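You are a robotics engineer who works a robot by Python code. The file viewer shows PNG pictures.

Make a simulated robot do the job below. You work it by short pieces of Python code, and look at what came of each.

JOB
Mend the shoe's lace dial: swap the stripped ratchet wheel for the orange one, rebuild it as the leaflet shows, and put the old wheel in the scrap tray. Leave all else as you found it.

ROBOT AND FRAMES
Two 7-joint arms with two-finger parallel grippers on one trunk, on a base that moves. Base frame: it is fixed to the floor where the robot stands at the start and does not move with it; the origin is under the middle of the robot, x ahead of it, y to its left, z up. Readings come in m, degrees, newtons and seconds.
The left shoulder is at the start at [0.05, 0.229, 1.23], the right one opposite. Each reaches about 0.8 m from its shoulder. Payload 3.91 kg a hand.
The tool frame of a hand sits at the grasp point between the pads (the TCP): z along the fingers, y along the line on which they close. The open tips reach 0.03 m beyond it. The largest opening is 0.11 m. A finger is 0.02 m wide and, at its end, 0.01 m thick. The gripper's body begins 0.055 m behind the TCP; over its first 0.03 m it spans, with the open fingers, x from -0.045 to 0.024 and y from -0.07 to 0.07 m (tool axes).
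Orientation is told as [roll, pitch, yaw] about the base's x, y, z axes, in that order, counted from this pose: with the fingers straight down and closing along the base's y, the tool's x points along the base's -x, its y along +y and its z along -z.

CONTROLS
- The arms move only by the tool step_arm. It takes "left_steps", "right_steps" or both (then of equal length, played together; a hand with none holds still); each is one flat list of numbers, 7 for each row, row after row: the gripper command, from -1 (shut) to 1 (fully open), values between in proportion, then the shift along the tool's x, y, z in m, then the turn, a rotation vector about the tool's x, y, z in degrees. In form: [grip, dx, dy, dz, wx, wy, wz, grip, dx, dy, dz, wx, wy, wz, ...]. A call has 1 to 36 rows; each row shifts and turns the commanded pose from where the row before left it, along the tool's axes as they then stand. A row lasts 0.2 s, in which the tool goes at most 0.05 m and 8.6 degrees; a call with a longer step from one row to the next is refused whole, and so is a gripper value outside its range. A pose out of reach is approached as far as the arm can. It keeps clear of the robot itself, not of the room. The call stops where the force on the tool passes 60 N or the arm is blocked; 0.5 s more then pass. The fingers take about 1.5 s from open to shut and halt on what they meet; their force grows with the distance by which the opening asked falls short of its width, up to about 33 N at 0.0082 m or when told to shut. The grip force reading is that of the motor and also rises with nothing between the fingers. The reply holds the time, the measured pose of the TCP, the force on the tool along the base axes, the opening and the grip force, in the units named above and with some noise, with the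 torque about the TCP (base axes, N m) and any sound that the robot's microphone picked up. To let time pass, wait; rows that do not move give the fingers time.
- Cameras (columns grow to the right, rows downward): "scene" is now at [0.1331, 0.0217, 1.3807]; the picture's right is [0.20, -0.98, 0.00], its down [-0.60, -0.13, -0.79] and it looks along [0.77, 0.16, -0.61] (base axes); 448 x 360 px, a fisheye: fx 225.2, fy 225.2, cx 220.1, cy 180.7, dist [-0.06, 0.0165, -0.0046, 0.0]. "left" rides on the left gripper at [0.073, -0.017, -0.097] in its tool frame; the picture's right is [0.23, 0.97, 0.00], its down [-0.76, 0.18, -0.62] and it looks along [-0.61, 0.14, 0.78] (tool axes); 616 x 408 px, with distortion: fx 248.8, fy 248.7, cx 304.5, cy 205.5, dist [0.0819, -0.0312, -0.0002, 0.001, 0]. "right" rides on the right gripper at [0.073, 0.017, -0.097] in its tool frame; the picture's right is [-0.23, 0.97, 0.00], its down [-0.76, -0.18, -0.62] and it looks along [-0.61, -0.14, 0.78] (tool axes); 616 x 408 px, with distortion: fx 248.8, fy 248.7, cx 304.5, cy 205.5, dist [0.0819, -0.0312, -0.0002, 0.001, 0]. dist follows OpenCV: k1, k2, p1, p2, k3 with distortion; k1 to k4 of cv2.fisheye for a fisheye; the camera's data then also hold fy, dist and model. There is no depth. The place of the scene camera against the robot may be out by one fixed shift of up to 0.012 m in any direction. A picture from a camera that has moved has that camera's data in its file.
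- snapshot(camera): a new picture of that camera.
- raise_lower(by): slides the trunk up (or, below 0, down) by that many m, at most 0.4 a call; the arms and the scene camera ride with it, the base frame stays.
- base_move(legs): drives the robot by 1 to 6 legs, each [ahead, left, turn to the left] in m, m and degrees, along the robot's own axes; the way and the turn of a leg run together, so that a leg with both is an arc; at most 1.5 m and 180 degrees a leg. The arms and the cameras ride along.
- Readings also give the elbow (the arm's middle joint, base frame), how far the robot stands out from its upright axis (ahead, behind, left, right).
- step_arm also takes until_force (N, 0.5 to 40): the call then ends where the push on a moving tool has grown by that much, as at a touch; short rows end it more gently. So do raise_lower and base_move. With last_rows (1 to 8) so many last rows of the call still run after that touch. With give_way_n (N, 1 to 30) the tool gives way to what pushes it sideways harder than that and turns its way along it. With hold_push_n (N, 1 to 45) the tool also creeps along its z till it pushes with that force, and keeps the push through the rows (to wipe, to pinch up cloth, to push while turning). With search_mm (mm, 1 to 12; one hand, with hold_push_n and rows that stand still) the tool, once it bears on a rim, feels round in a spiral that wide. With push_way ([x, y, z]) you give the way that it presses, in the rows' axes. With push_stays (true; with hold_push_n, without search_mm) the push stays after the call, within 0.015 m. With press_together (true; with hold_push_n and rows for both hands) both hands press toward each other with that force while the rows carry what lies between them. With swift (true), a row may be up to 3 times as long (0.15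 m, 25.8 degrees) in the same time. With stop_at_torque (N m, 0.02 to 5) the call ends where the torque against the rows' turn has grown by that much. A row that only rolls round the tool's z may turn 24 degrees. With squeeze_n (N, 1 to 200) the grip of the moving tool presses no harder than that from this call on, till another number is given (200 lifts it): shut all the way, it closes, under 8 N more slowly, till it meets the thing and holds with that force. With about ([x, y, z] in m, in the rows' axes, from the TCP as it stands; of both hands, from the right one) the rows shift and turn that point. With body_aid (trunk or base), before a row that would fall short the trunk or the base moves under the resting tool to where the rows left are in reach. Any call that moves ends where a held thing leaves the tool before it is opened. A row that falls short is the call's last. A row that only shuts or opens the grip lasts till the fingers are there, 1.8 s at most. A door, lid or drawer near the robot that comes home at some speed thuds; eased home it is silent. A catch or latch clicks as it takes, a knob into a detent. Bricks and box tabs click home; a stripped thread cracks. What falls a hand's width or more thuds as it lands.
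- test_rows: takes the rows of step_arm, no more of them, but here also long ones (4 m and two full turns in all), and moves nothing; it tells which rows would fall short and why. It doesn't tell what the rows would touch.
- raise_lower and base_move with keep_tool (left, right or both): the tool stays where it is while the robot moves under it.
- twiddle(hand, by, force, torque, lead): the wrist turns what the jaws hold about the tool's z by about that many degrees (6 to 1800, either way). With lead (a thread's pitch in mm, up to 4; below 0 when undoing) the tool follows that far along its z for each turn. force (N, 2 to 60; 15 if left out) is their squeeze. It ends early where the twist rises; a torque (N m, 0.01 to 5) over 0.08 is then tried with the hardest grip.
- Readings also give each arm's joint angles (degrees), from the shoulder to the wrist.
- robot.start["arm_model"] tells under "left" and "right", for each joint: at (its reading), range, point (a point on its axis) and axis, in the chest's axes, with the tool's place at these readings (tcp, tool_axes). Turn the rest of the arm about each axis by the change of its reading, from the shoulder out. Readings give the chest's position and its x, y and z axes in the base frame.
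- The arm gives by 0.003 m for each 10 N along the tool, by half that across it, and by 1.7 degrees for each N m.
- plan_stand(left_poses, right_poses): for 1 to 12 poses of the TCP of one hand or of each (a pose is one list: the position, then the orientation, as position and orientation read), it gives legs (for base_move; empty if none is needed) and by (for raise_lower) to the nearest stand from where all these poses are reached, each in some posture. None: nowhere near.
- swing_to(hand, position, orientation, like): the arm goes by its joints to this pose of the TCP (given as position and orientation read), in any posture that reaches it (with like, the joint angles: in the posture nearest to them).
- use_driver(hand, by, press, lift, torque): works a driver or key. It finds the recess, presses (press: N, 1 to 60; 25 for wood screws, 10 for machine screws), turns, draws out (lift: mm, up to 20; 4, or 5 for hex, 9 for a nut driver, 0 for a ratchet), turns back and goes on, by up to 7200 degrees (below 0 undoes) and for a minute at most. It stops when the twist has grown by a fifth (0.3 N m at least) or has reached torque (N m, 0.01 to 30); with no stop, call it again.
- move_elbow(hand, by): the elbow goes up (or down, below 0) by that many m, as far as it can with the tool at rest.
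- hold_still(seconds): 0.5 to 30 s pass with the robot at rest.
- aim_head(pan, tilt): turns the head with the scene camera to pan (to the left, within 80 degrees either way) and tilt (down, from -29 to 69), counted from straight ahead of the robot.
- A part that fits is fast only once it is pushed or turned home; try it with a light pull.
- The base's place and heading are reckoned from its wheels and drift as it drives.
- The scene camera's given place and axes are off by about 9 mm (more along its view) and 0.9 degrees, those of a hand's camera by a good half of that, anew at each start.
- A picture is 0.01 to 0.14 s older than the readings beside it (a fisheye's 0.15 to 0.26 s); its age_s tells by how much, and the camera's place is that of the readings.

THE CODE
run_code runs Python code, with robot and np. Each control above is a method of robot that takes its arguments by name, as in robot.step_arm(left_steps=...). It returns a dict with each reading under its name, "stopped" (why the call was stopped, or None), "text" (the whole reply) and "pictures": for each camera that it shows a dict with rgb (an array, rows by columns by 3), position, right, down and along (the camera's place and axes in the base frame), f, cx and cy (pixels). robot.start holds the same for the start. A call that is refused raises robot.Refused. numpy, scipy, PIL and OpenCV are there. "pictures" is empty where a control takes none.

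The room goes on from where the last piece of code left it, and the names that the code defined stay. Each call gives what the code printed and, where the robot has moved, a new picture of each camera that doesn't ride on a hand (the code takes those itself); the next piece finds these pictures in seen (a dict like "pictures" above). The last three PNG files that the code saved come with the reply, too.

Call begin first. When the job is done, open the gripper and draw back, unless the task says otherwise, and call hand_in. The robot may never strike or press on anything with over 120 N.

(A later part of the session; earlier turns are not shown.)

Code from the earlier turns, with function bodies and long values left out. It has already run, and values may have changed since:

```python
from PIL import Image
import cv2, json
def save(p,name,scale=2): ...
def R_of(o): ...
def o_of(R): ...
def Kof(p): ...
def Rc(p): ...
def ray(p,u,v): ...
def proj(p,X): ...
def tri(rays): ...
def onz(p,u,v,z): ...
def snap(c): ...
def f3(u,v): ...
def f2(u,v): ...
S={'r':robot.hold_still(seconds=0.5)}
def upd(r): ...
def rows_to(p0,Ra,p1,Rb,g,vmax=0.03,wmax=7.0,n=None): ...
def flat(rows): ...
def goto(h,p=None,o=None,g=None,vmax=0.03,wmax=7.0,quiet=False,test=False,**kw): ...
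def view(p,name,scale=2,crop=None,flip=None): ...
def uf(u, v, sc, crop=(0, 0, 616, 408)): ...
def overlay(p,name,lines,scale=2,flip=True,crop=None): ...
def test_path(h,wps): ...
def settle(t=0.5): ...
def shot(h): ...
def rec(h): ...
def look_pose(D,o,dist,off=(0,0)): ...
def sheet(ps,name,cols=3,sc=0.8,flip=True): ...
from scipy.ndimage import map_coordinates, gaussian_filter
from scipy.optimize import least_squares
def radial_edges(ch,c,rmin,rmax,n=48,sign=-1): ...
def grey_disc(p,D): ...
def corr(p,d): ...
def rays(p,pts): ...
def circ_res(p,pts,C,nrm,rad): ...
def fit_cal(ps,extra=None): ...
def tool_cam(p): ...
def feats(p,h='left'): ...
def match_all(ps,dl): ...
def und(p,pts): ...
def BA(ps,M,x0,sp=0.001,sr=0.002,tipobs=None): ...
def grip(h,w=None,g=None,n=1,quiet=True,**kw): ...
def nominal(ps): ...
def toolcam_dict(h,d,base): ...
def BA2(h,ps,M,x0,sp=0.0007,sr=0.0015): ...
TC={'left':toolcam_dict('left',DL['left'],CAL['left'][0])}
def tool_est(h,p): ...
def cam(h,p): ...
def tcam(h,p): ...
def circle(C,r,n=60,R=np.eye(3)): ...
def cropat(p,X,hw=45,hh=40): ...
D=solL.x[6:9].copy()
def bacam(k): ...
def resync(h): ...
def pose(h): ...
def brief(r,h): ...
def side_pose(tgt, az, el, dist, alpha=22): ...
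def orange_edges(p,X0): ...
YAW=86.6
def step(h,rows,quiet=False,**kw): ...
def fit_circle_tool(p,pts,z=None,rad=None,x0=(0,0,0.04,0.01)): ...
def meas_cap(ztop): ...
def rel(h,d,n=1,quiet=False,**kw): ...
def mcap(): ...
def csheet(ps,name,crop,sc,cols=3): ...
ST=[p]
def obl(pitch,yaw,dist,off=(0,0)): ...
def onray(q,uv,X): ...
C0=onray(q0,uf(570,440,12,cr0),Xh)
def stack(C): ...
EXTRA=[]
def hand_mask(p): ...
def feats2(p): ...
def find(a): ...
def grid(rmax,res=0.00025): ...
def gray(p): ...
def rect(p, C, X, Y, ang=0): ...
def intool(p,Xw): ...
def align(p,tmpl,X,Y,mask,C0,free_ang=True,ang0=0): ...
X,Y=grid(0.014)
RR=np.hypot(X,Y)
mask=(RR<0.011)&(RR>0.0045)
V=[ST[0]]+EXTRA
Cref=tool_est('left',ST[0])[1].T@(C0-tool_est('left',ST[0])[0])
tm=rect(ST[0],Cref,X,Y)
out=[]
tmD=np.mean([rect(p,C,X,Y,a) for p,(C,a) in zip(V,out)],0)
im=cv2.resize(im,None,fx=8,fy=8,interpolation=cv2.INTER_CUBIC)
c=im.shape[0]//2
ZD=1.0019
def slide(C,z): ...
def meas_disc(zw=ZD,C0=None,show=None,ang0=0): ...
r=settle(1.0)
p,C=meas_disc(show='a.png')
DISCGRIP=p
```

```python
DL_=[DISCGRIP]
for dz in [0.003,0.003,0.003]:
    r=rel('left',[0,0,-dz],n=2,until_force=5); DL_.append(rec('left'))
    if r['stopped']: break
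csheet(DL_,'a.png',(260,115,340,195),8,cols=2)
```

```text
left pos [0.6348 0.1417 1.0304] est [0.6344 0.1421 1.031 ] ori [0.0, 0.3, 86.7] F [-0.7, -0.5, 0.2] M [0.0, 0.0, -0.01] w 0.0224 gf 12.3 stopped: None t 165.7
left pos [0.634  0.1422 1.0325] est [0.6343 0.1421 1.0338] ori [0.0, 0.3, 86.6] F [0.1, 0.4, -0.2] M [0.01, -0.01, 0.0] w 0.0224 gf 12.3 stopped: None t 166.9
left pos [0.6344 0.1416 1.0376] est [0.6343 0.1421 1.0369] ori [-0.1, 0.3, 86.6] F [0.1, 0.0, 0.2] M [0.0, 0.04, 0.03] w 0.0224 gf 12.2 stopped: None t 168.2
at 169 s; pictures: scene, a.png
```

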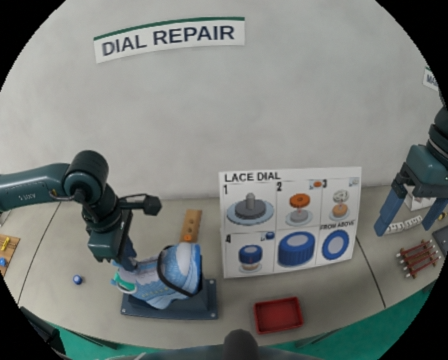

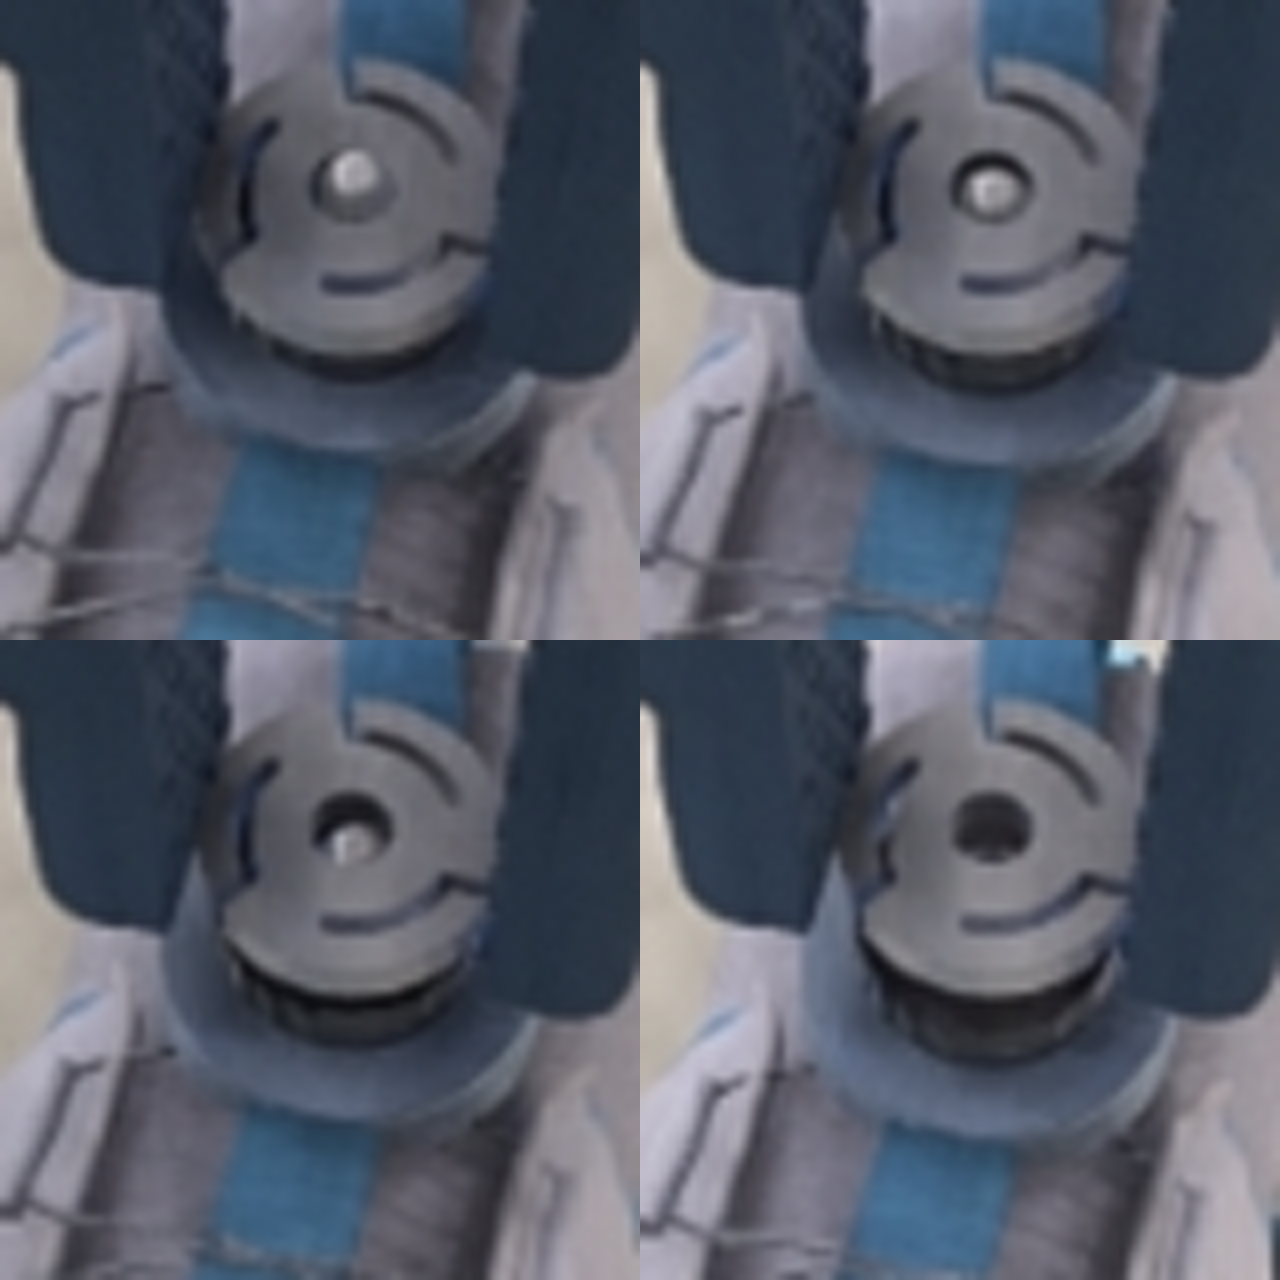

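```python
rel('left',[0,0,-0.006],n=2,quiet=True); DL_.append(rec('left'))
rel('left',[0,0,-0.02],n=3,quiet=True); DL_.append(rec('left'))
goto('left',[D[0],D[1],1.09],[0,0,YAW],vmax=0.015,quiet=True)
goto('left',[0.68,0.49,1.09],[0,0,YAW],vmax=0.02)
goto('left',[0.68,0.49,0.86],[0,0,YAW],vmax=0.02)
goto('left',[0.68,0.49,0.838],[0,0,YAW],vmax=0.005,until_force=3)
r=rel('left',[0,0,0.015],n=20,until_force=2.0)
r=settle(1); brief(r,'left')
p=rec('left'); csheet([DL_[-1],p],'a.png',(250,105,350,205),7,cols=2)
```

```text
left pos [0.6817 0.4907 1.0893] est [0.6807 0.4903 1.0897] ori [0.1, 0.0, 86.6] F [-0.6, -0.2, 0.7] M [-0.02, 0.04, -0.02] w 0.0224 gf 12.6 stopped: None t 176.2
left pos [0.679  0.4903 0.862 ] est [0.6796 0.4901 0.8608] ori [0.1, -0.1, 86.6] F [0.7, -0.1, 0.4] M [-0.03, -0.01, -0.03] w 0.0224 gf 12.9 stopped: None t 179.0
left pos [0.6787 0.4911 0.8374] est [0.6796 0.4903 0.8378] ori [0.1, -0.1, 86.6] F [-0.4, -0.3, -0.1] M [0.01, 0.0, -0.02] w 0.0224 gf 12.2 stopped: None t 180.4
left pos [0.6791 0.4906 0.8303] est [0.6791 0.4906 0.8303] ori [0.1, -0.1, 86.6] F [0.4, -0.7, 0.7] M [0.0, -0.01, 0.01] w 0.0224 gf 12.5 stopped: stopped in row 11 (left hand): the force on the tool changed by as much as was asked; the commanded pose now lies on the row's line, as far along as the tool got t 183.2
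    ["stopped in row 11 (left hand): the force on the tool changed by as much as was asked; the commanded pose now lies on the row's line, as far along as the tool got"]
left pos [0.6788 0.4906 0.8311] est [0.6791 0.4906 0.8303] ori [0.1, -0.1, 86.6] F [-0.4, 0.1, -0.4] M [0.04, 0.01, -0.05] w 0.0224 gf 12.6 stopped: None t 184.2
at 185 s; pictures: scene, a.png
```

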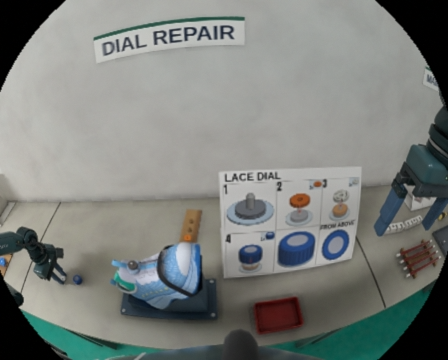

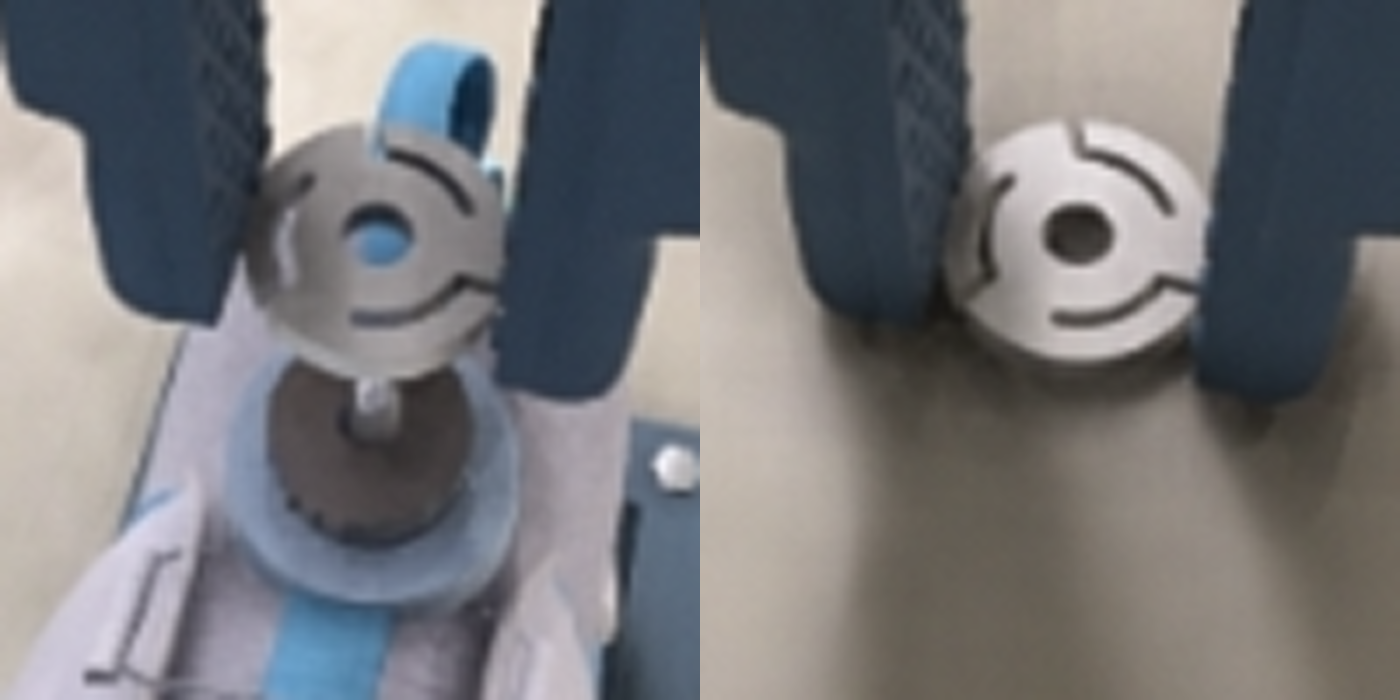

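```python
DISCHELD_TABLE=p
grip('left',0.036,quiet=False)
p=rec('left'); DISCPARK=p; DISCPARK_POSE=pose('left')
rel('left',[0,0,-0.02],n=4); p2=rec('left')
goto('left',[0.68,0.49,1.09],[0,0,YAW],quiet=True)
goto('left',[D[0],D[1],1.09],[0,0,YAW],quiet=True)
goto('left',[0.6346,0.1428,1.04],[0,0,YAW],vmax=0.01)
p3=rec('left')
csheet([p,p2],'a.png',(250,105,350,205),6,cols=2)
ZW=0.9978
Cw=intool(p3,[0.6346,0.1428,ZW]); print(Cw)
overlay(tcam('left',p3),'b.png',[(circle(Cw,0.0115),(255,0,0)),(circle(Cw,0.0033),(255,0,0)),(circle(Cw+[0,0,0.008],0.016),(0,255,0)),(circle(Cw-[0,0,0.0065],0.0018),(0,255,0))],scale=12,crop=(255,105,345,195))
```

```text
left pos [0.6788 0.4906 0.8311] est [0.6791 0.4906 0.8303] ori [0.1, -0.1, 86.6] F [-0.5, -0.4, 1.1] M [0.0, 0.02, 0.02] w 0.0363 gf 0.1 stopped: None t 185.2
left pos [0.68   0.4905 0.8515] est [0.6796 0.4905 0.8509] ori [0.1, -0.1, 86.6] F [-0.7, 0.4, 0.0] M [-0.01, 0.02, -0.01] w 0.0363 gf 0.1 stopped: None t 186.9
left pos [0.6364 0.1427 1.0393] est [0.6352 0.1428 1.0398] ori [0.1, 0.0, 86.6] F [0.7, 0.4, -0.7] M [-0.02, -0.01, 0.03] w 0.0363 gf 0.0 stopped: None t 193.7
[-0.0003  0.0016  0.0418]
at 194 s; pictures: scene, a.png, b.png
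```

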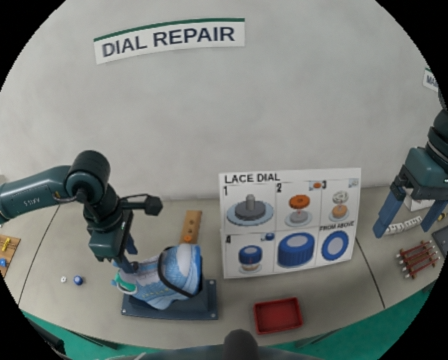

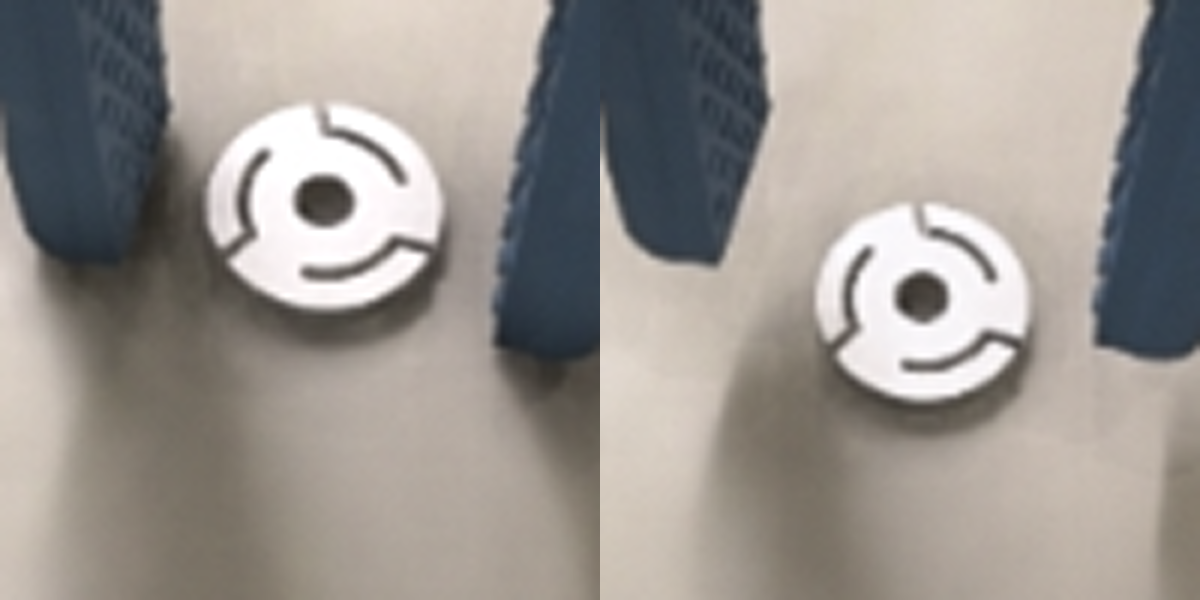

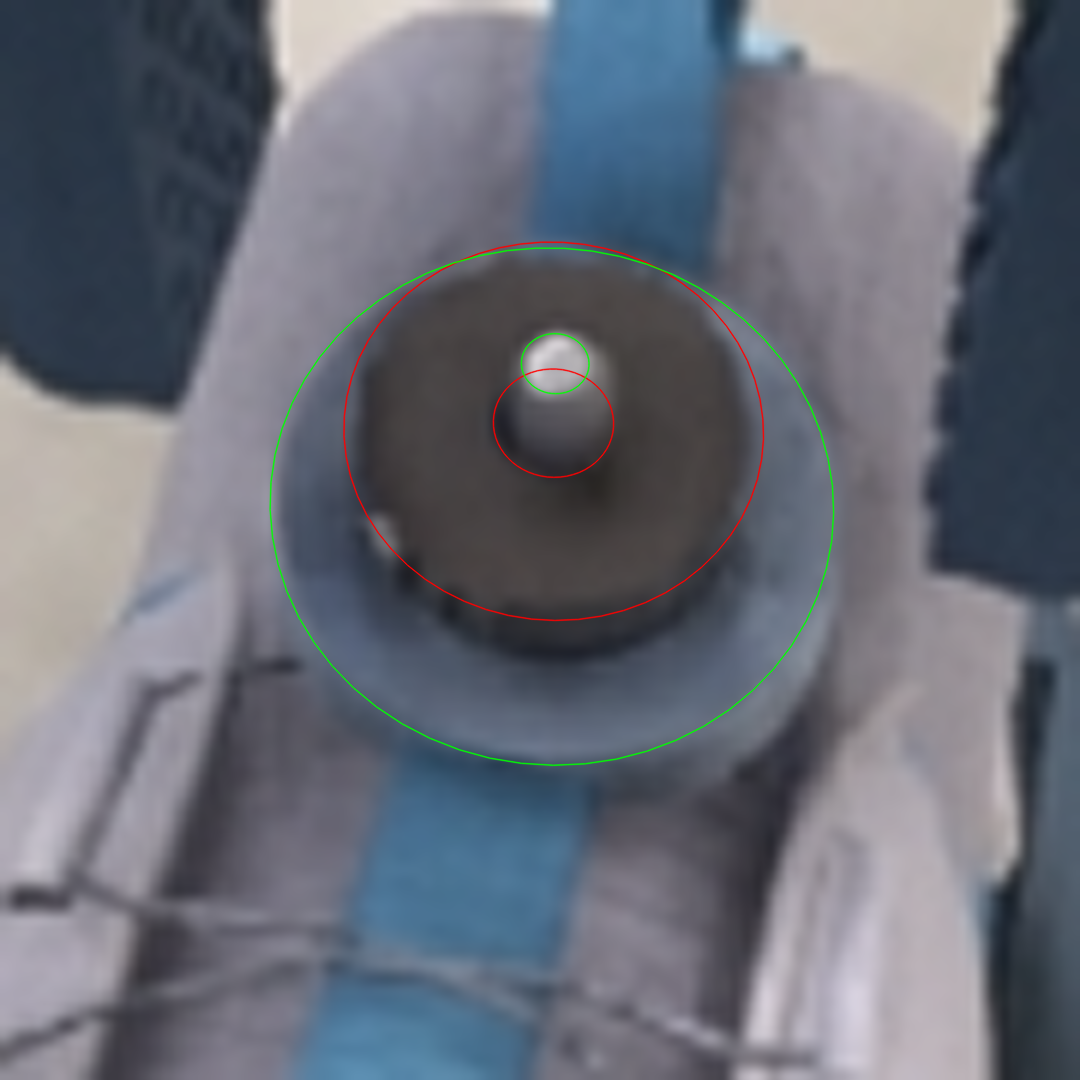

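```python
ZP=1.0043
def post_tip(p,zt,guess=(0,0)):
    q=TC['left']; c=proj(q,[guess[0],guess[1],zt])[0]
    g=gaussian_filter(np.asarray(p['rgb']).astype(float).mean(2),1.0)
    yy,xx=np.mgrid[:408,:616]; m=np.hypot(xx-c[0],yy-c[1])<6
    i=np.argmax(np.where(m,g,0)); v,u=np.unravel_index(i,g.shape)
    g0=np.asarray(p['rgb']).astype(float).mean(2)
    m=np.hypot(xx-u,yy-v)<4.6; lo=np.percentile(g0[m],15); hi=g[v,u]
    w=np.clip((g0-(lo+0.45*(hi-lo)))/(0.25*(hi-lo)),0,1)*m
    uv=((w*xx).sum()/w.sum(),(w*yy).sum()/w.sum())
    o,d=ray(q,*uv); return o+d*(zt-o[2])/d[2]
def zest(p):
    return 0.6*pose('left')[0][2]+0.4*tool_est('left',p)[0][2]
def meas_post(show=None):
    p=rec('left'); zt=zest(p)-ZP; C=post_tip(p,zt); print('post tip in tool',C*1000,'est z',pose('left')[0][2],'read z',tool_est('left',p)[0][2])
    if show: overlay(tcam('left',p),show,[(circle(C,0.0018),(0,255,0)),(circle(C+[0,0,0.0145],0.016),(0,255,0)),(circle(C+[0,0,0.0065],0.0107),(255,0,0)),(circle([0,0,0.03],0.0107),(255,255,0))],scale=9,crop=(235,110,365,215))
    return p,C
p,C=meas_post()
rel('left',[C[0],C[1],0.009],n=3,until_force=3)
p,C=meas_post()
rel('left',[C[0],C[1],C[2]+0.0065-0.0267],n=3,until_force=3)
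p,C=meas_post('a.png')
```

```text
post tip in tool [-0.2327  1.4057 35.4191] est z 1.039760998081138 read z 1.0396561797174613
left pos [0.6347 0.1426 1.03  ] est [0.6341 0.143  1.0306] ori [0.1, 0.0, 86.6] F [0.0, -0.5, -0.3] M [-0.02, 0.0, 0.01] w 0.0363 gf 0.0 stopped: None t 195.6
post tip in tool [-0.0739  0.2244 25.9989] est z 1.0305580595845985 read z 1.0299100432578188
left pos [0.6349 0.1435 1.0247] est [0.6341 0.1431 1.0247] ori [0.1, 0.0, 86.6] F [-0.3, 0.3, -0.5] M [-0.02, -0.02, 0.01] w 0.0363 gf 0.1 stopped: None t 197.0
post tip in tool [-0.1176  0.5224 20.3567] est z 1.0247459885885408 read z 1.0245227371584922
at 198 s; pictures: scene, a.png
```

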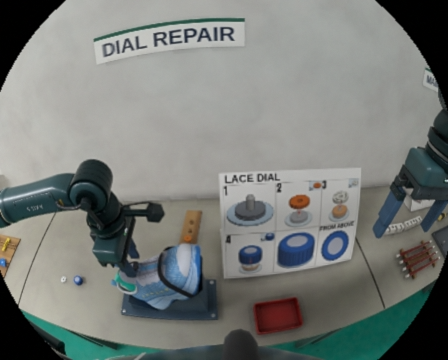

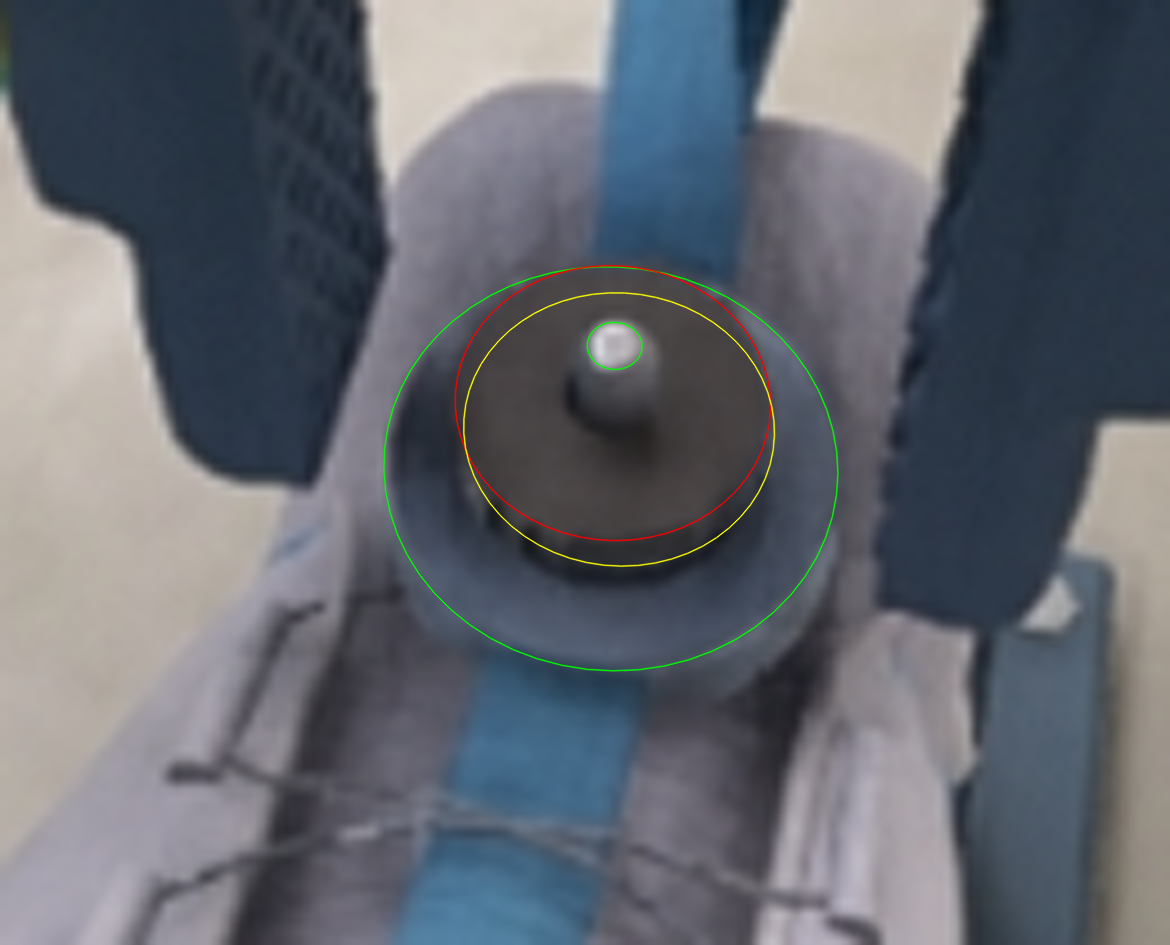

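```python
r=grip('left',g=-1,n=2,quiet=False,squeeze_n=14)
r=settle(1.0); brief(r,'left')
WL=[rec('left')]
for dz in [0.003,0.003,0.003,0.003,0.006]:
    r=rel('left',[0,0,-dz],n=2,until_force=5); WL.append(rec('left'))
    if r['stopped']: break
csheet(WL,'a.png',(260,110,340,195),6,cols=3)
```

```text
left pos [0.6352 0.1433 1.0241] est [0.6341 0.1431 1.0247] ori [0.0, 0.0, 86.6] F [-0.4, 0.6, -0.3] M [-0.02, 0.0, 0.02] w 0.0224 gf 12.6 stopped: None t 199.1
left pos [0.6352 0.1432 1.0242] est [0.6341 0.1431 1.0247] ori [0.0, 0.0, 86.6] F [0.2, 0.0, -0.4] M [0.0, -0.01, 0.0] w 0.0224 gf 12.2 stopped: None t 200.1
left pos [0.6338 0.1439 1.0266] est [0.634  0.1433 1.0275] ori [0.1, 0.0, 86.6] F [-0.2, 0.9, -0.8] M [-0.03, -0.01, -0.01] w 0.0224 gf 12.6 stopped: None t 201.3
left pos [0.634  0.1441 1.03  ] est [0.634  0.1434 1.0304] ori [0.1, 0.0, 86.6] F [0.0, 0.1, 1.2] M [-0.03, 0.0, -0.04] w 0.0224 gf 12.6 stopped: None t 202.6
left pos [0.6335 0.1431 1.0323] est [0.6339 0.1434 1.0332] ori [0.0, -0.2, 86.8] F [-0.2, 1.5, -1.2] M [0.05, 0.01, -0.05] w 0.0224 gf 12.7 stopped: None t 203.9
left pos [0.6334 0.1424 1.0365] est [0.6339 0.1432 1.0363] ori [0.1, -0.1, 86.6] F [-0.5, -0.9, -0.1] M [0.0, 0.01, -0.02] w 0.0224 gf 13.0 stopped: None t 205.1
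left pos [0.6335 0.1431 1.0434] est [0.6338 0.1432 1.0425] ori [0.1, -0.1, 86.6] F [-0.2, 0.4, 0.7] M [0.01, -0.03, -0.01] w 0.0224 gf 12.6 stopped: None t 206.4
at 207 s; pictures: scene, a.png
```

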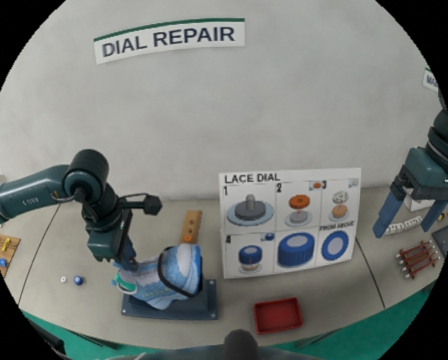

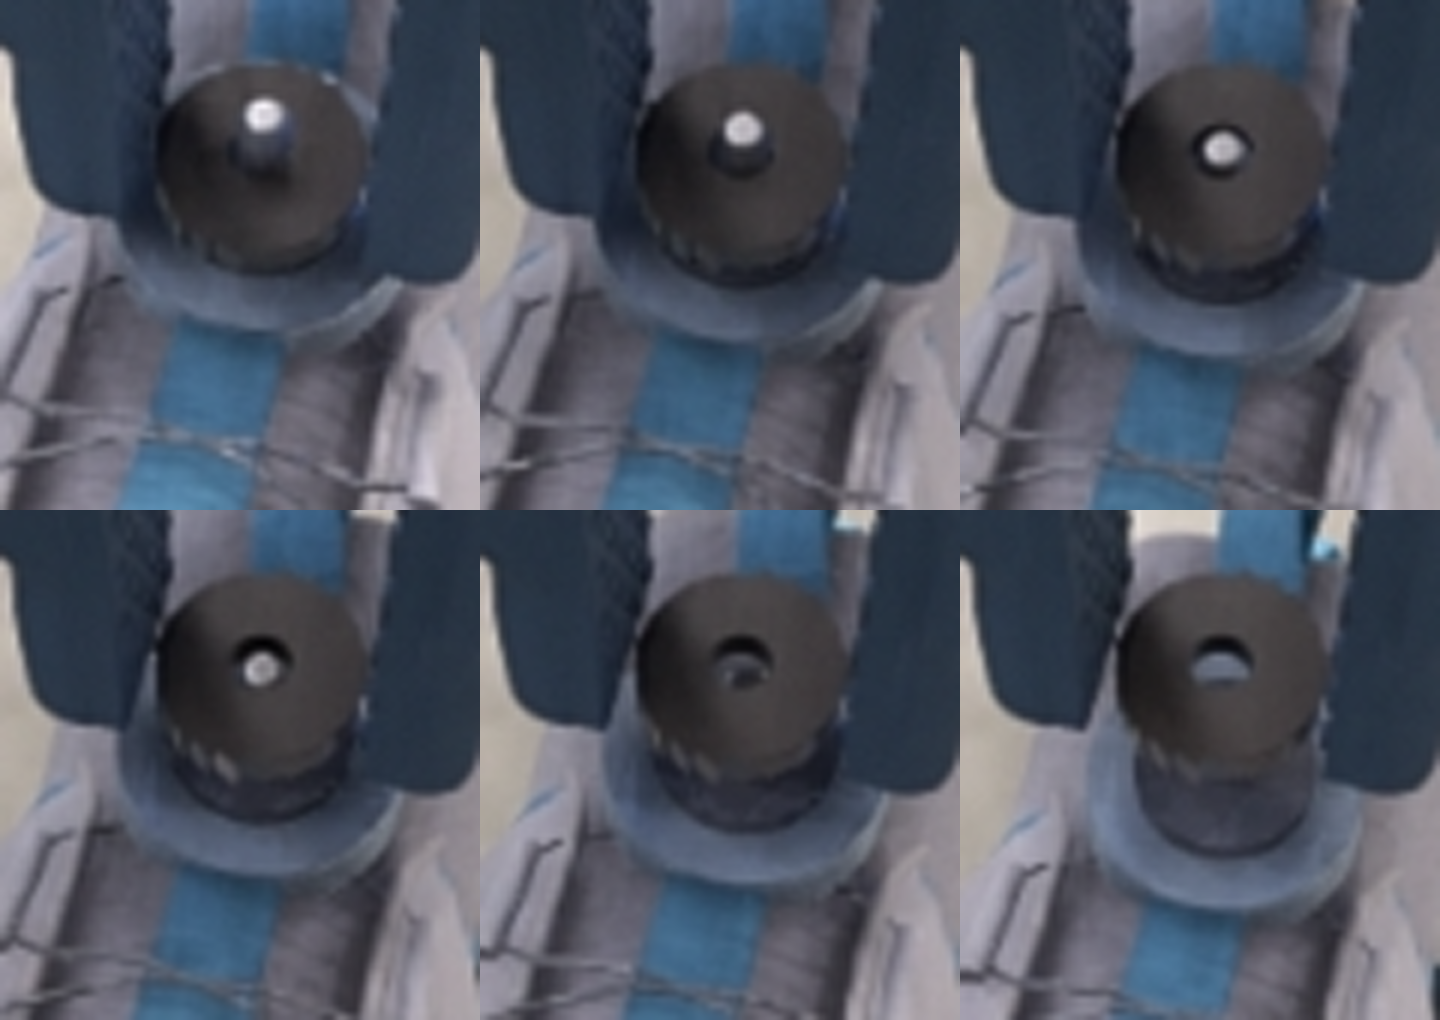

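```python
rel('left',[0,0,-0.02],n=3,quiet=True); WL.append(rec('left'))
goto('left',[D[0],D[1],1.13],[0,0,YAW],vmax=0.015)
resync('right')
goto('right',[0.47,-0.52,1.2],[0,0,-12])
sc=snap('scene'); view(sc,'a.png',3)
for yaw in (86,45,0):
    test_path('left',[([0.58,-0.05,1.13],[0,0,(yaw+86)/2]),([0.55,-0.175,1.1],[0,0,yaw]),([0.55,-0.175,0.84],[0,0,yaw])])
```

```text
left pos [0.6343 0.1423 1.1277] est [0.6345 0.1428 1.1296] ori [0.2, 0.0, 86.8] F [0.4, -0.1, -0.7] M [-0.01, -0.02, 0.01] w 0.0224 gf 12.8 stopped: None t 209.8
right pos [ 0.4848 -0.4609  1.1998] est [ 0.4848 -0.4609  1.1998] ori [0.0, 0.2, -11.8] F [-0.1, -0.6, -0.3] M [-0.01, 0.0, -0.02] w 0.1102 gf 0.0 stopped: None t 211.8
    ['right hand out of reach, approached as far as the arm can: row 6 (row 6: joint 1, 6 at its end (1 is at the shoulder); short by 0.031 m and 0.0 degrees)']
8 every row is in reach
8 every row is in reach
8 every row is in reach
at 212 s; pictures: scene, a.png
```

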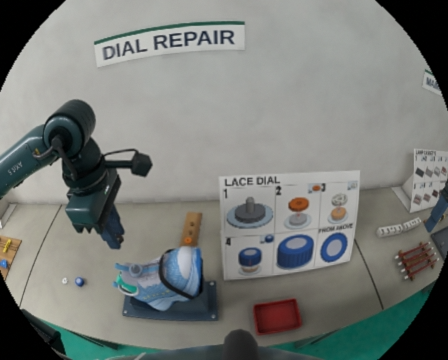

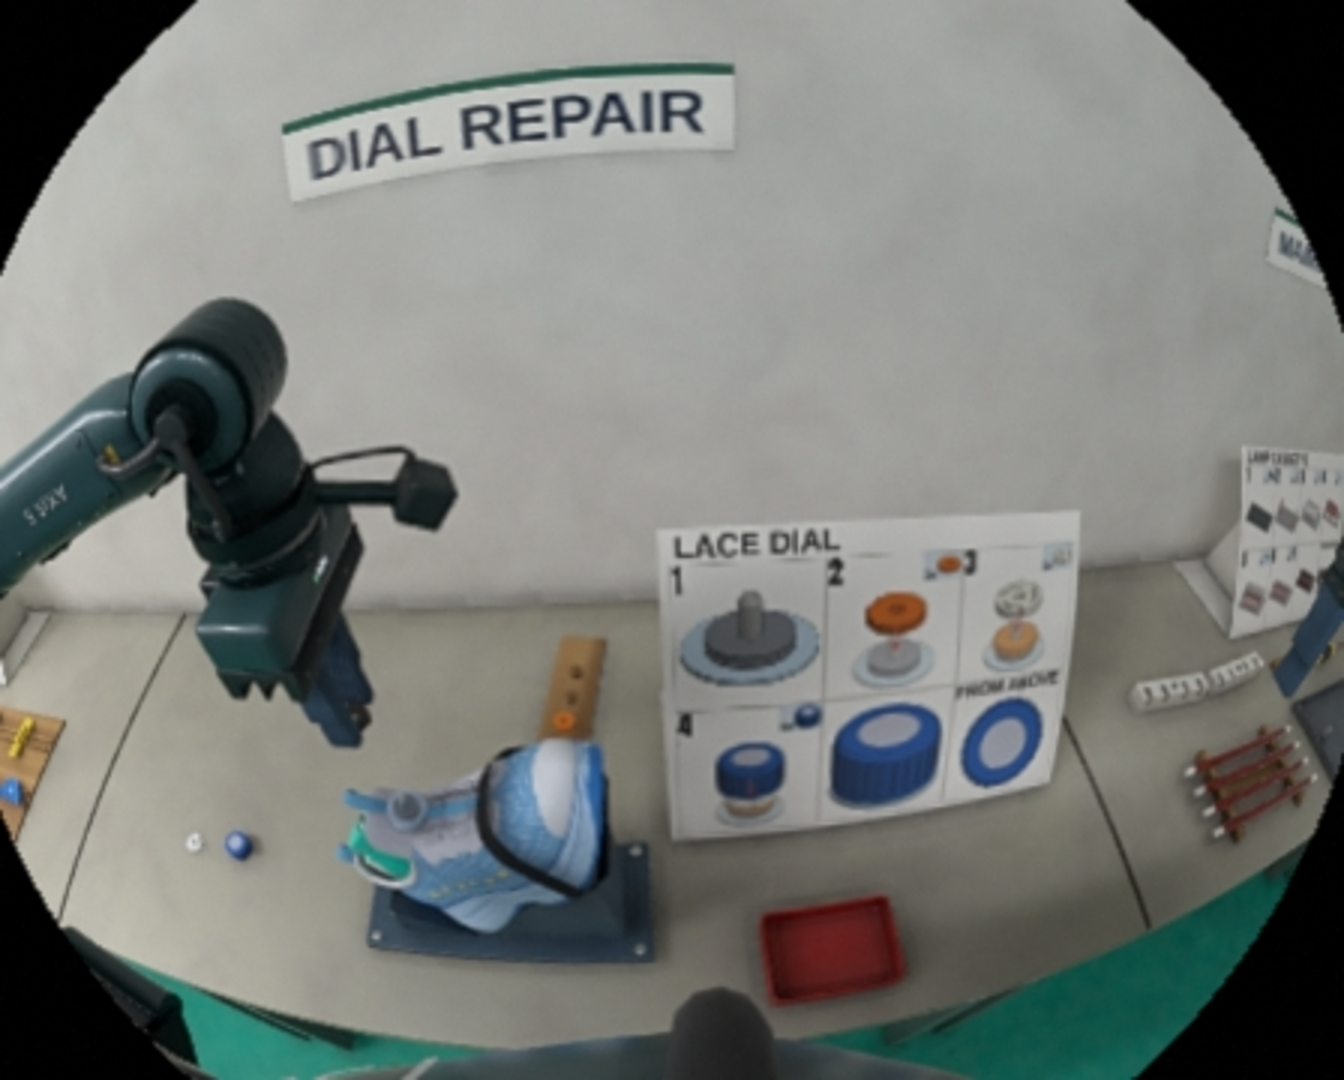

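```python
print('tray by scene',onz(sc,*f3(832,952),0.81))
goto('left',[0.60,-0.02,1.13],[0,0,65],vmax=0.02); print(S['r']['left_elbow'])
goto('left',[0.55,-0.17,1.10],[0,0,45],vmax=0.02); print(S['r']['left_elbow'])
goto('left',[0.55,-0.175,1.0],[0,0,45],vmax=0.02); print(S['r']['left_elbow'],S['r']['left_joint angles'])
T1=rec('left'); view(T1,'a.png',2,flip=True)
```

```text
tray by scene [ 0.5483 -0.1868  0.81  ]
left pos [ 0.6009 -0.02    1.1298] est [ 0.6002 -0.02    1.13  ] ori [0.1, 0.2, 65.0] F [0.5, 0.0, 0.3] M [-0.05, 0.01, 0.02] w 0.0224 gf 12.4 stopped: None t 214.0
[0.6692, 0.2691, 1.2729]
left pos [ 0.5487 -0.1701  1.1015] est [ 0.5497 -0.17    1.1004] ori [0.2, 0.0, 45.1] F [0.1, -0.5, 0.6] M [-0.01, 0.01, -0.03] w 0.0224 gf 12.5 stopped: None t 216.3
[0.6579, 0.1114, 1.2668]
left pos [ 0.5494 -0.1747  0.9995] est [ 0.5499 -0.1749  0.9999] ori [0.0, 0.2, 45.2] F [0.6, 0.4, 0.3] M [0.02, 0.0, 0.0] w 0.0224 gf 12.1 stopped: None t 217.8
[0.6572, 0.1045, 1.2148] [84.3, -5.0, -95.5, 97.0, -96.2, 85.6, -20.5]
at 218 s; pictures: scene, a.png
```

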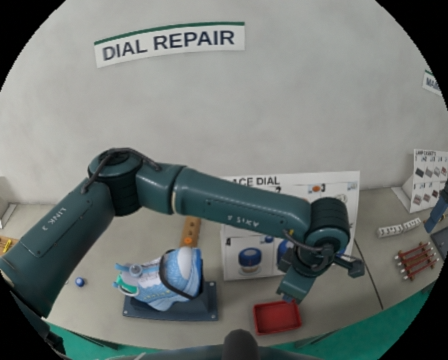

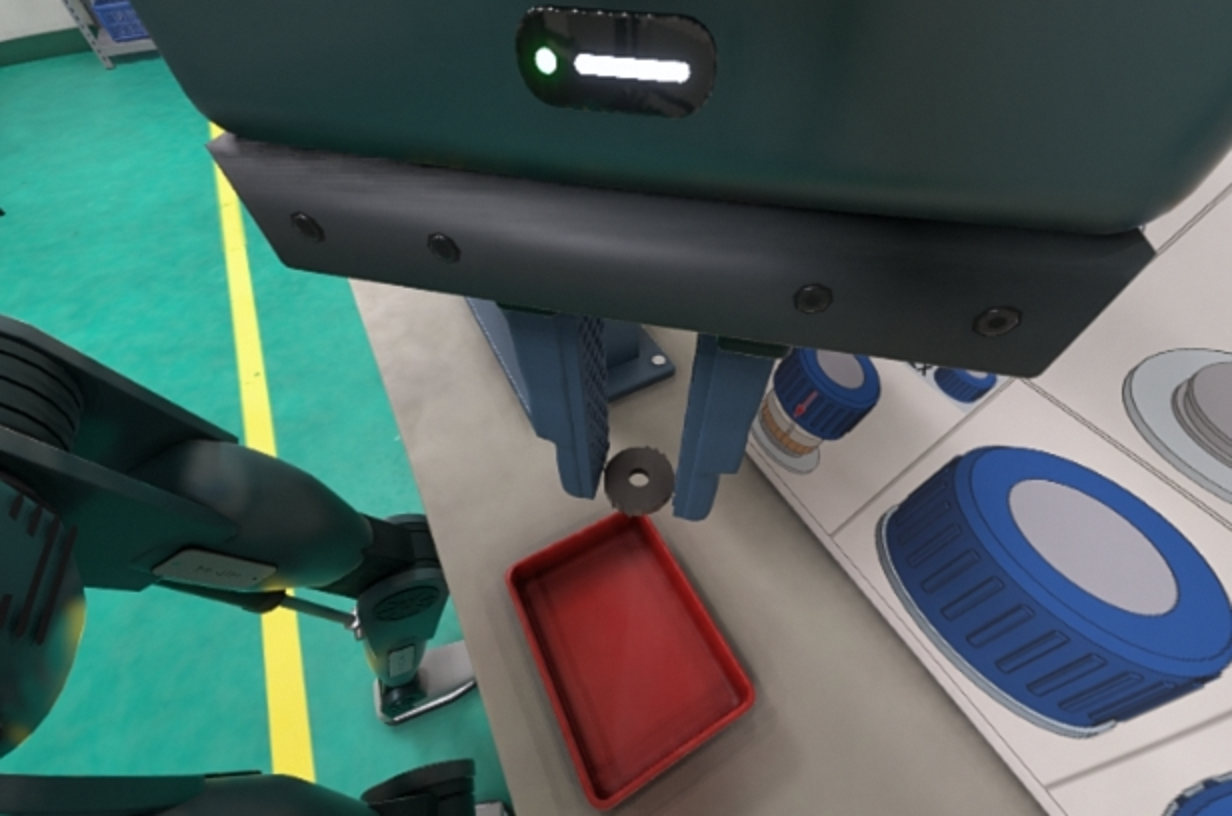

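```python
qT=cam('left',T1)
cs=[onz(qT,*uf(u,v,2),0.82) for u,v in[(503,572),(635,505),(758,700),(603,812)]]; print(np.array(cs)); TRAY=np.mean(cs,0); print(TRAY)
SHOE=np.array([[0.63+dx,y,z] for dx in(-0.035,0,0.035) for y,z in[(0.02,1.05),(-0.015,1.03),(0.06,1.04),(0.1,1.01),(0.143,1.008),(0.19,1.01)]])
def clear(h='left'):
    r=S['r']; E=np.array(r[h+'_elbow']); p,R=pose(h); Wr=p-R[:,2]*0.19
    t=np.clip((SHOE-E)@(Wr-E)/np.linalg.norm(Wr-E)**2,0,1); d=np.linalg.norm(SHOE-(E+t[:,None]*(Wr-E)),axis=1)
    print('elbow',E,'forearm axis to shoe %.3f'%d.min()); return d.min()
clear()
r=upd(robot.move_elbow(hand='left',by=0.12)); brief(r,'left'); clear(); print(r['left_joint angles'])
goto('left',[TRAY[0],TRAY[1],0.95],[0,0,45],vmax=0.015); clear()
```

```text
[[ 0.501  -0.1134  0.82  ]
 [ 0.5874 -0.1189  0.82  ]
 [ 0.5817 -0.2372  0.82  ]
 [ 0.4968 -0.2325  0.82  ]]
[ 0.5417 -0.1755  0.82  ]
elbow [0.6572 0.1045 1.2148] forearm axis to shoe 0.157
left pos [ 0.5496 -0.1747  0.9997] est [ 0.5499 -0.1749  0.9999] ori [0.0, 0.2, 45.2] F [0.1, -0.3, 0.2] M [-0.02, -0.01, -0.01] w 0.0224 gf 12.8 stopped: None t 219.7
elbow [0.6301 0.0761 1.3344] forearm axis to shoe 0.219
[108.9, -11.5, -114.7, 97.1, -72.6, 60.5, -23.1]
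left pos [ 0.5407 -0.1755  0.9513] est [ 0.5415 -0.1755  0.9503] ori [0.0, 0.2, 45.2] F [-0.6, 1.1, 0.0] M [0.04, -0.04, 0.01] w 0.0224 gf 12.6 stopped: None t 220.9
elbow [0.6331 0.0664 1.2898] forearm axis to shoe 0.180
at 221 s; pictures: scene
```

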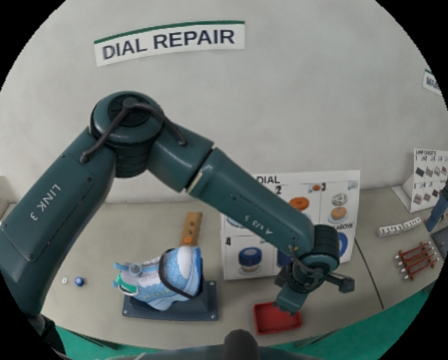

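```python
for z in [0.91,0.88,0.855]:
    r=goto('left',[TRAY[0],TRAY[1],z],[0,0,45],vmax=0.012,until_force=4); c=clear()
    if r['stopped'] or c<0.10: break
p=rec('left'); view(p,'a.png',2,flip=True)
```

```text
left pos [ 0.5413 -0.1752  0.911 ] est [ 0.5416 -0.1754  0.9102] ori [0.0, 0.2, 45.2] F [-0.3, 0.1, -0.1] M [-0.01, -0.01, 0.01] w 0.0224 gf 12.2 stopped: None t 222.8
elbow [0.6381 0.0681 1.2517] forearm axis to shoe 0.146
left pos [ 0.5411 -0.1738  0.8795] est [ 0.5416 -0.1752  0.8799] ori [0.0, 0.2, 45.2] F [0.3, 0.3, -0.4] M [-0.01, 0.0, 0.01] w 0.0224 gf 12.7 stopped: None t 224.5
elbow [0.6388 0.0692 1.2179] forearm axis to shoe 0.118
left pos [ 0.5413 -0.1765  0.8562] est [ 0.5417 -0.1757  0.8552] ori [0.1, 0.2, 44.7] F [-0.2, -0.7, -0.1] M [0.01, 0.02, 0.01] w 0.0224 gf 13.1 stopped: None t 225.9
elbow [0.6344 0.0711 1.1916] forearm axis to shoe 0.096
at 226 s; pictures: scene, a.png
```

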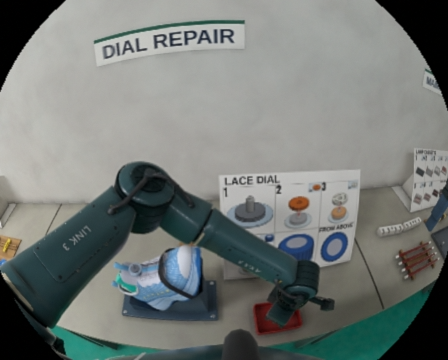

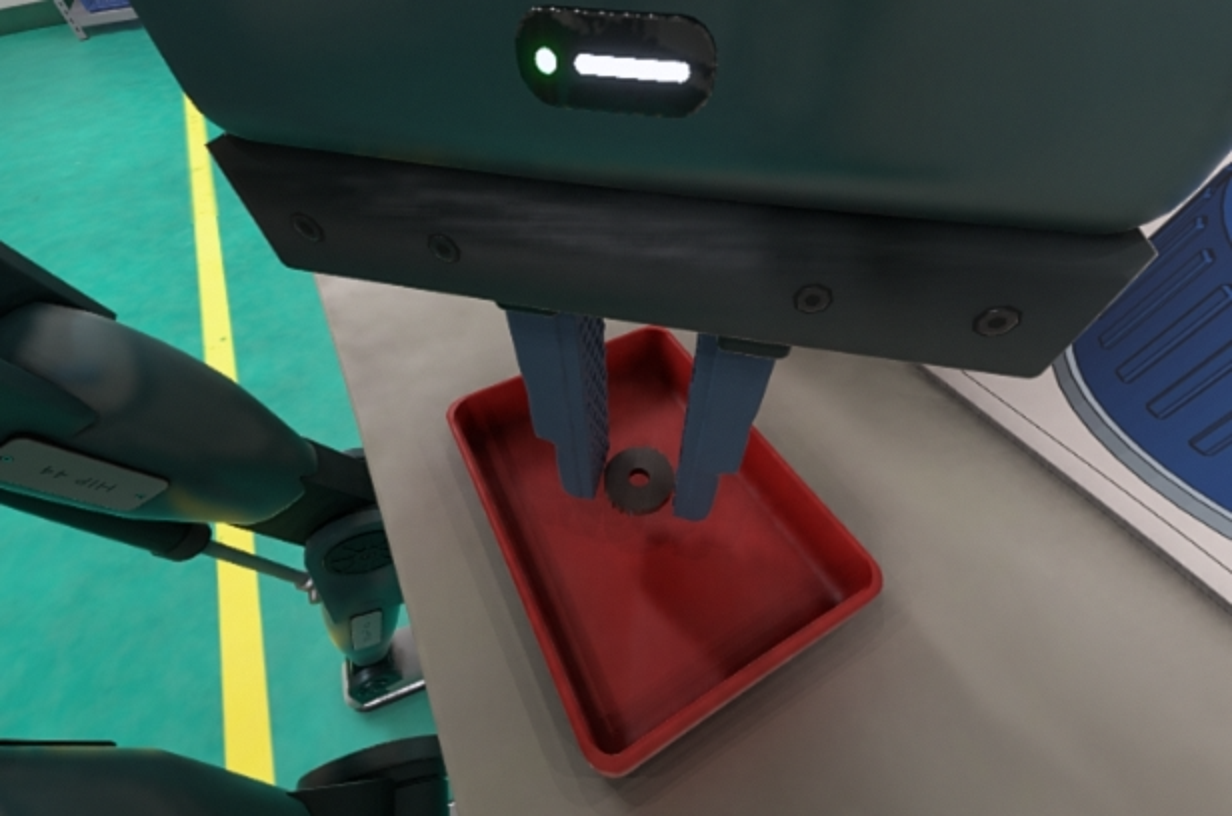

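```python
r=upd(robot.move_elbow(hand='left',by=0.04)); brief(r,'left'); c=clear(); print(r['left_joint angles'])
if c>0.1:
    r=rel('left',[0,0,0.014],n=4,until_force=3); clear()
    if not r['stopped']: r=rel('left',[0,0,0.012],n=12,until_force=2); clear()
    p=rec('left'); view(p,'a.png',2,flip=True)
```

```text
left pos [ 0.5413 -0.1762  0.8565] est [ 0.5417 -0.1757  0.8552] ori [0.1, 0.2, 44.7] F [-0.2, 0.3, -0.3] M [0.02, 0.01, -0.02] w 0.0224 gf 12.5 stopped: None t 227.4
elbow [0.6237 0.0454 1.2311] forearm axis to shoe 0.117
[89.6, -18.2, -128.5, 86.4, -87.5, 51.5, -19.6]
left pos [ 0.5421 -0.1756  0.8417] est [ 0.5417 -0.1756  0.8413] ori [0.1, 0.2, 44.7] F [-0.6, -0.1, 0.1] M [0.01, 0.03, 0.01] w 0.0224 gf 12.5 stopped: None t 228.6
elbow [0.6302 0.0596 1.199 ] forearm axis to shoe 0.095
left pos [ 0.542  -0.1766  0.8352] est [ 0.542  -0.1766  0.8352] ori [0.1, 0.2, 44.7] F [-0.2, 0.3, -0.2] M [0.0, -0.02, -0.03] w 0.0224 gf 12.6 stopped: stopped in row 9 (left hand): the force on the tool changed by as much as was asked; the commanded pose now lies on the row's line, as far along as the tool got t 230.9
    ["stopped in row 9 (left hand): the force on the tool changed by as much as was asked; the commanded pose now lies on the row's line, as far along as the tool got"]
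elbow [0.6329 0.0717 1.1699] forearm axis to shoe 0.078
at 231 s; pictures: scene, a.png
```

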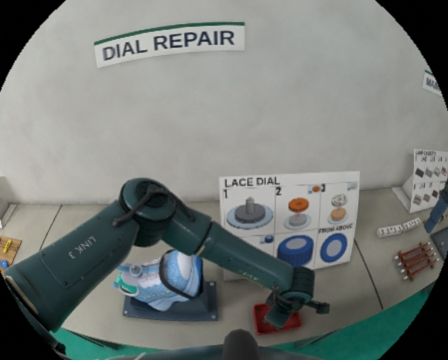

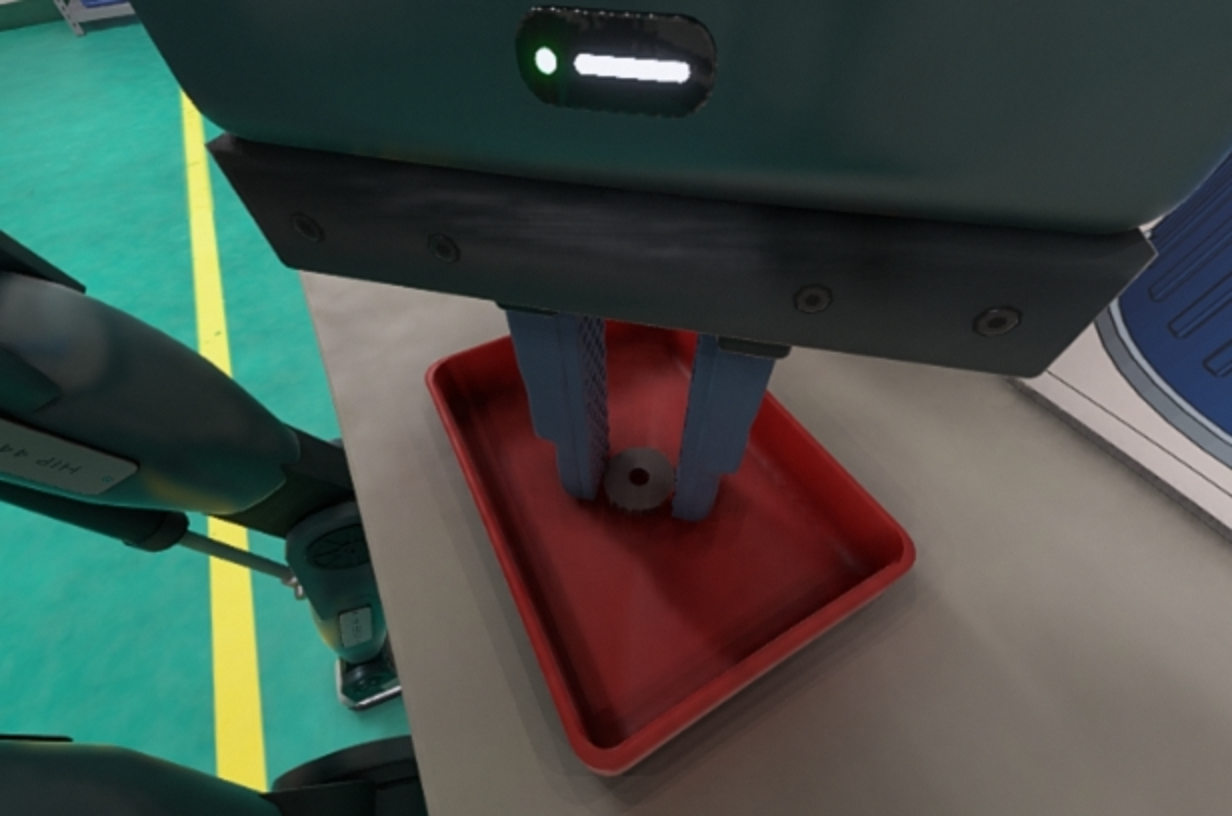

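```python
r=upd(robot.move_elbow(hand='left',by=0.05)); brief(r,'left'); c=clear()
grip('left',0.036,quiet=False); clear()
rel('left',[0,0,-0.05],n=3); clear()
p=rec('left'); view(p,'a.png',2,flip=True)
goto('left',[0.55,-0.17,1.12],[0,0,45]); clear()
```

```text
left pos [ 0.542  -0.1767  0.8352] est [ 0.542  -0.1766  0.8352] ori [0.1, 0.2, 44.7] F [-1.4, -0.2, 0.4] M [0.0, -0.01, -0.03] w 0.0224 gf 12.3 stopped: None t 232.3
elbow [0.6186 0.0387 1.2186] forearm axis to shoe 0.106
left pos [ 0.5421 -0.1767  0.8352] est [ 0.542  -0.1766  0.8352] ori [0.1, 0.2, 44.7] F [0.1, -0.3, 0.6] M [-0.02, -0.01, 0.0] w 0.0364 gf 0.1 stopped: None t 232.8
elbow [0.6227 0.0407 1.2169] forearm axis to shoe 0.105
left pos [ 0.5426 -0.1765  0.884 ] est [ 0.5423 -0.1765  0.8846] ori [0.0, 0.2, 44.7] F [-0.2, -0.4, 0.2] M [-0.01, 0.01, -0.01] w 0.0364 gf 0.0 stopped: None t 233.9
elbow [0.6389 0.0691 1.2219] forearm axis to shoe 0.122
left pos [ 0.5463 -0.1697  1.1219] est [ 0.5484 -0.1699  1.1208] ori [0.0, 0.2, 44.7] F [-0.4, -0.3, -0.2] M [0.01, 0.0, 0.0] w 0.0364 gf 0.0 stopped: None t 236.4
elbow [0.6427 0.1129 1.3472] forearm axis to shoe 0.283
at 236 s; pictures: scene, a.png
```

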